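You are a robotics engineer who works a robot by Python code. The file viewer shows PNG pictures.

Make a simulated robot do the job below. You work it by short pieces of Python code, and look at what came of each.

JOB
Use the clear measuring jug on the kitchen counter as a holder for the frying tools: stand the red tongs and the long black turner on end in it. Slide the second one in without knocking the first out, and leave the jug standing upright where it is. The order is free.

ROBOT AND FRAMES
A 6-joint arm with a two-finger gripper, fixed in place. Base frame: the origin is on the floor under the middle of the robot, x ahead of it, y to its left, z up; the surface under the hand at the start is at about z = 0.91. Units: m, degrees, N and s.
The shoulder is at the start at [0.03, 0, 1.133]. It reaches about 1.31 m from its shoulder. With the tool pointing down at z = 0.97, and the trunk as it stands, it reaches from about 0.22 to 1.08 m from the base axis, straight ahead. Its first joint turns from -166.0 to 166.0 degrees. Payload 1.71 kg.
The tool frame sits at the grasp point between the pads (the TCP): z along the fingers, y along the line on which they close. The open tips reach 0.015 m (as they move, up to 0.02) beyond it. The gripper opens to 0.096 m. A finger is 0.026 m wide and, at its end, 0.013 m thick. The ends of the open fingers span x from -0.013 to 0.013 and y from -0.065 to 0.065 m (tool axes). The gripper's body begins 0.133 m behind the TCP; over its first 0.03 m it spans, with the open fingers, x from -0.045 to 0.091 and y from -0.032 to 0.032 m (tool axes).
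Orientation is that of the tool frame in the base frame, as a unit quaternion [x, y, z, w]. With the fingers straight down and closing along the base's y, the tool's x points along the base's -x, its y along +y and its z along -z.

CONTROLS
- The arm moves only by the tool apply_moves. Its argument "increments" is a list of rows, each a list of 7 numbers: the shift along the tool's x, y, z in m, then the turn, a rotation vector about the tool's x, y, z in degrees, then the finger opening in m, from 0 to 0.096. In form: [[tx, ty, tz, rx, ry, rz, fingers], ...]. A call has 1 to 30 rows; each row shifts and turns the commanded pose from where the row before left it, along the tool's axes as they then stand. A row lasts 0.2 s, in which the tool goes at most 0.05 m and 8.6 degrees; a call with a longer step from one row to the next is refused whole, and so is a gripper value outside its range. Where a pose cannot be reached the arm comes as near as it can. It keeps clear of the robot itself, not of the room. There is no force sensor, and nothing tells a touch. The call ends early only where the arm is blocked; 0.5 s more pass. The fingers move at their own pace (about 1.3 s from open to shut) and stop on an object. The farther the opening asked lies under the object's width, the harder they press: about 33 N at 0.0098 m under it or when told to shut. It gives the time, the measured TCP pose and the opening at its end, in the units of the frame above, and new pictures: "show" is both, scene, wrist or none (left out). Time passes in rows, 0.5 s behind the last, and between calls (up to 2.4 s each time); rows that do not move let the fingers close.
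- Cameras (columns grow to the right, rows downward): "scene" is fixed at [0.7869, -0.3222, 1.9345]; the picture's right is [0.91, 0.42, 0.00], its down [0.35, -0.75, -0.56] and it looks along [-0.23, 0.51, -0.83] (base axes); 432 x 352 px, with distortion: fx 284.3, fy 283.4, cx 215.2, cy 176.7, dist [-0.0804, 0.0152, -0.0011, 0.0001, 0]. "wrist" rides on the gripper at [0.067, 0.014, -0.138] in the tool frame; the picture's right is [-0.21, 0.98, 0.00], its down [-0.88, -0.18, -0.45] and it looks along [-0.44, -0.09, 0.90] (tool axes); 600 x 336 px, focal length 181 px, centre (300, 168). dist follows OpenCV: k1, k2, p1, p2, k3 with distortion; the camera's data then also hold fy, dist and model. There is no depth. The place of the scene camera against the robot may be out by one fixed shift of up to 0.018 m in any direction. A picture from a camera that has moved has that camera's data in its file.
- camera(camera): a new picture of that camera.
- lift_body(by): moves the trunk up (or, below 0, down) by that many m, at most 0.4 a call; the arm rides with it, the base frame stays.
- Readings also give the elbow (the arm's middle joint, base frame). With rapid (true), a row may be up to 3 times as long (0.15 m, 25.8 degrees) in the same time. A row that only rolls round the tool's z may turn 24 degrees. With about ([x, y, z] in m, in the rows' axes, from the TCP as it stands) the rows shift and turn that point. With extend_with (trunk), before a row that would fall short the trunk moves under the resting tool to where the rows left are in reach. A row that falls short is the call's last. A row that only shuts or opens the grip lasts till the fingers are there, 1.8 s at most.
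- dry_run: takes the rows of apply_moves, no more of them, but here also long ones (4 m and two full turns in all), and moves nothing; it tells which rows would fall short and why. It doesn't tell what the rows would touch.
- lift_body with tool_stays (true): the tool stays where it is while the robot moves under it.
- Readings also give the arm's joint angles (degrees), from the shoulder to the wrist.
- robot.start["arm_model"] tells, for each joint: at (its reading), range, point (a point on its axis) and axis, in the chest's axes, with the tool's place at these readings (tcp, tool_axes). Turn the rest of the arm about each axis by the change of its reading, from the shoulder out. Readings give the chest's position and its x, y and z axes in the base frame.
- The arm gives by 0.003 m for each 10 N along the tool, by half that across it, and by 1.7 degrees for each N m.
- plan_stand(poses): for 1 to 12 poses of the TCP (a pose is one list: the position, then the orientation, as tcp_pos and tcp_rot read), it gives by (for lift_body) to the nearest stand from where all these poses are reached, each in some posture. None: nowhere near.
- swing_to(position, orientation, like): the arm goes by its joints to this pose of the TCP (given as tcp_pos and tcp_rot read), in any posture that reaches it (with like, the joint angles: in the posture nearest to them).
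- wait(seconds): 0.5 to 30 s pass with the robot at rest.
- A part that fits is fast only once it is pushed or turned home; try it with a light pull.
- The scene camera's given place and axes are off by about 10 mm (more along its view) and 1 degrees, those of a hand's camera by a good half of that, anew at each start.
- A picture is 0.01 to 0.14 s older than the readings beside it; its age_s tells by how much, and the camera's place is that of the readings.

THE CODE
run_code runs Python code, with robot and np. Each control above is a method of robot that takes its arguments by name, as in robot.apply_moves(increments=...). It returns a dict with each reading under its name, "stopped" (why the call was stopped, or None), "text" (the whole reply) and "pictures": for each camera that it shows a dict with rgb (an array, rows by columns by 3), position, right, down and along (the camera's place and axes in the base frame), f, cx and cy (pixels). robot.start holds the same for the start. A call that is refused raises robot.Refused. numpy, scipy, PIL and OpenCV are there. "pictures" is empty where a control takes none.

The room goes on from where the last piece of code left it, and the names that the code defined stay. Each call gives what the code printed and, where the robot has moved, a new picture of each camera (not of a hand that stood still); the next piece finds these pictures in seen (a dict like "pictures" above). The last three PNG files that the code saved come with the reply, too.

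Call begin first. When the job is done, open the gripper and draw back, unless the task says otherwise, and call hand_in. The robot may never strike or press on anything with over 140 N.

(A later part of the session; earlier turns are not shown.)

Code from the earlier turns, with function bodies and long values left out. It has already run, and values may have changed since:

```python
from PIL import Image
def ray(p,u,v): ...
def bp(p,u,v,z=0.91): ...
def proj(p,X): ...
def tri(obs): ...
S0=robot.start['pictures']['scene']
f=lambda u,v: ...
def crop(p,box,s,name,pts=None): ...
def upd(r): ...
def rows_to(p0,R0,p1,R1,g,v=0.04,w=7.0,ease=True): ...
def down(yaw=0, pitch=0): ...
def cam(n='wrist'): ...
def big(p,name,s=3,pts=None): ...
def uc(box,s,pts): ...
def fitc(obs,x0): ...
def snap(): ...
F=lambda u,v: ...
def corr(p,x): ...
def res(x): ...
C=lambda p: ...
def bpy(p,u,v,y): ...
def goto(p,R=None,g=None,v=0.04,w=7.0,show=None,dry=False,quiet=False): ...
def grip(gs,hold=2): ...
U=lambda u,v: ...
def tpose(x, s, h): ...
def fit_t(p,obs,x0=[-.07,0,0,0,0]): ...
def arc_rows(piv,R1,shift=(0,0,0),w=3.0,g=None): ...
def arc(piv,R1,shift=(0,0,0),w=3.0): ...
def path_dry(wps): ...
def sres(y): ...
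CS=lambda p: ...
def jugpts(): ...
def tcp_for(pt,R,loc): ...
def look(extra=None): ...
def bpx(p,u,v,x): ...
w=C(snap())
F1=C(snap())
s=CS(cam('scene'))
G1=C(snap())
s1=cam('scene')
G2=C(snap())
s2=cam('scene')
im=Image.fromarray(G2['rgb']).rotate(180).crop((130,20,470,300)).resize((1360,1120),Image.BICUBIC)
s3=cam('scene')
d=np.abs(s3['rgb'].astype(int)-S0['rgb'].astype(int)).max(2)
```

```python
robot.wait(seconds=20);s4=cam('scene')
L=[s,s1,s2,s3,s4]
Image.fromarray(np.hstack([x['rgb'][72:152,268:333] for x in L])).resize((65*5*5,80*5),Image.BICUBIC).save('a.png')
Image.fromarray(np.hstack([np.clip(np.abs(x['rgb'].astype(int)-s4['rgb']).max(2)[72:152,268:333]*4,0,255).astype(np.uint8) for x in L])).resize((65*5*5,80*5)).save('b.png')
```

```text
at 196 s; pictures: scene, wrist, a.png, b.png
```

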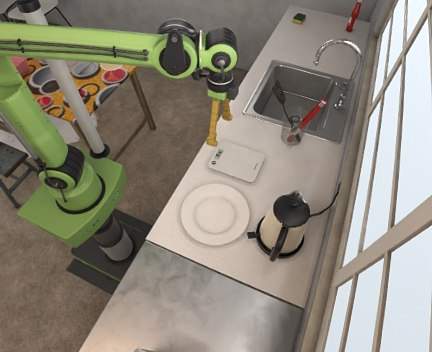

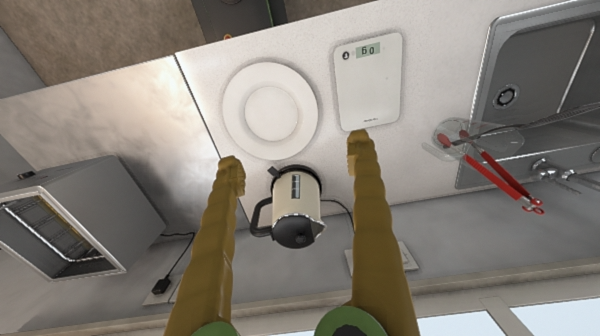

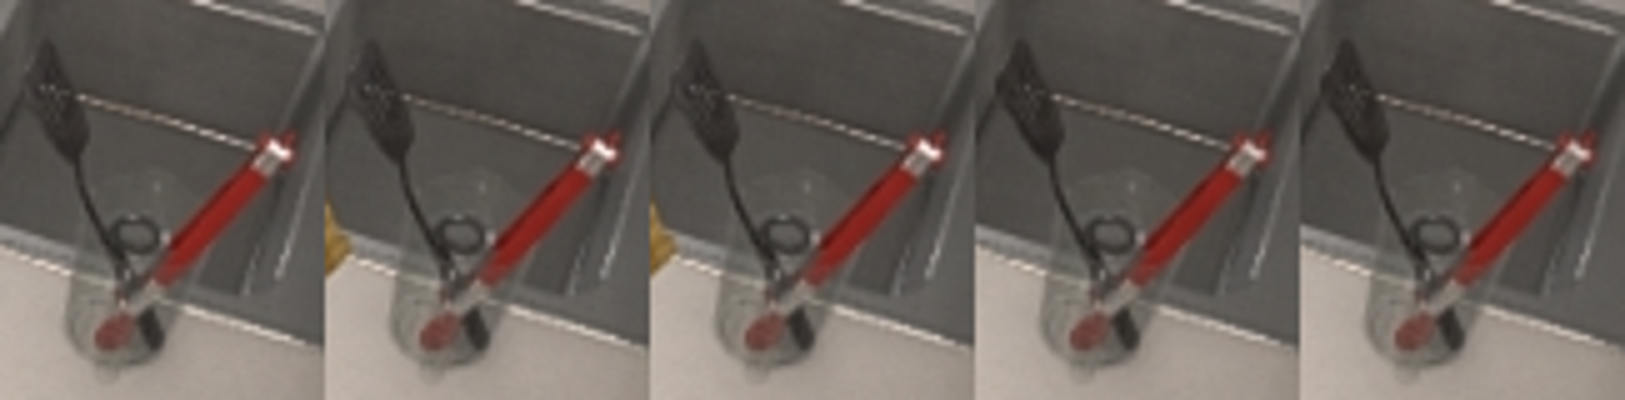

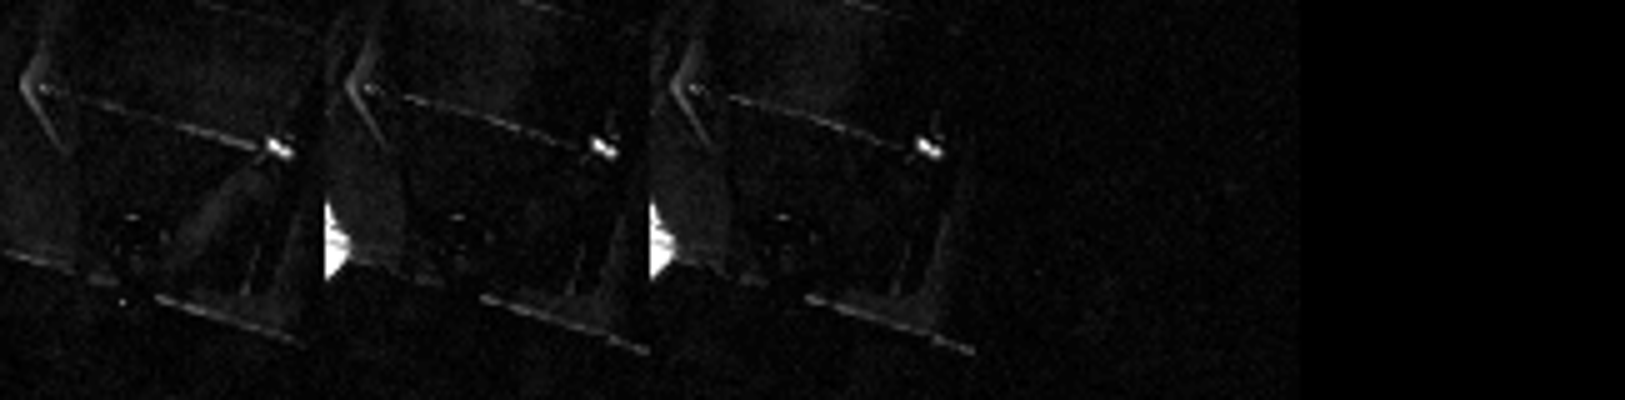

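Request:
hand_in()

```text
Handed in.
```

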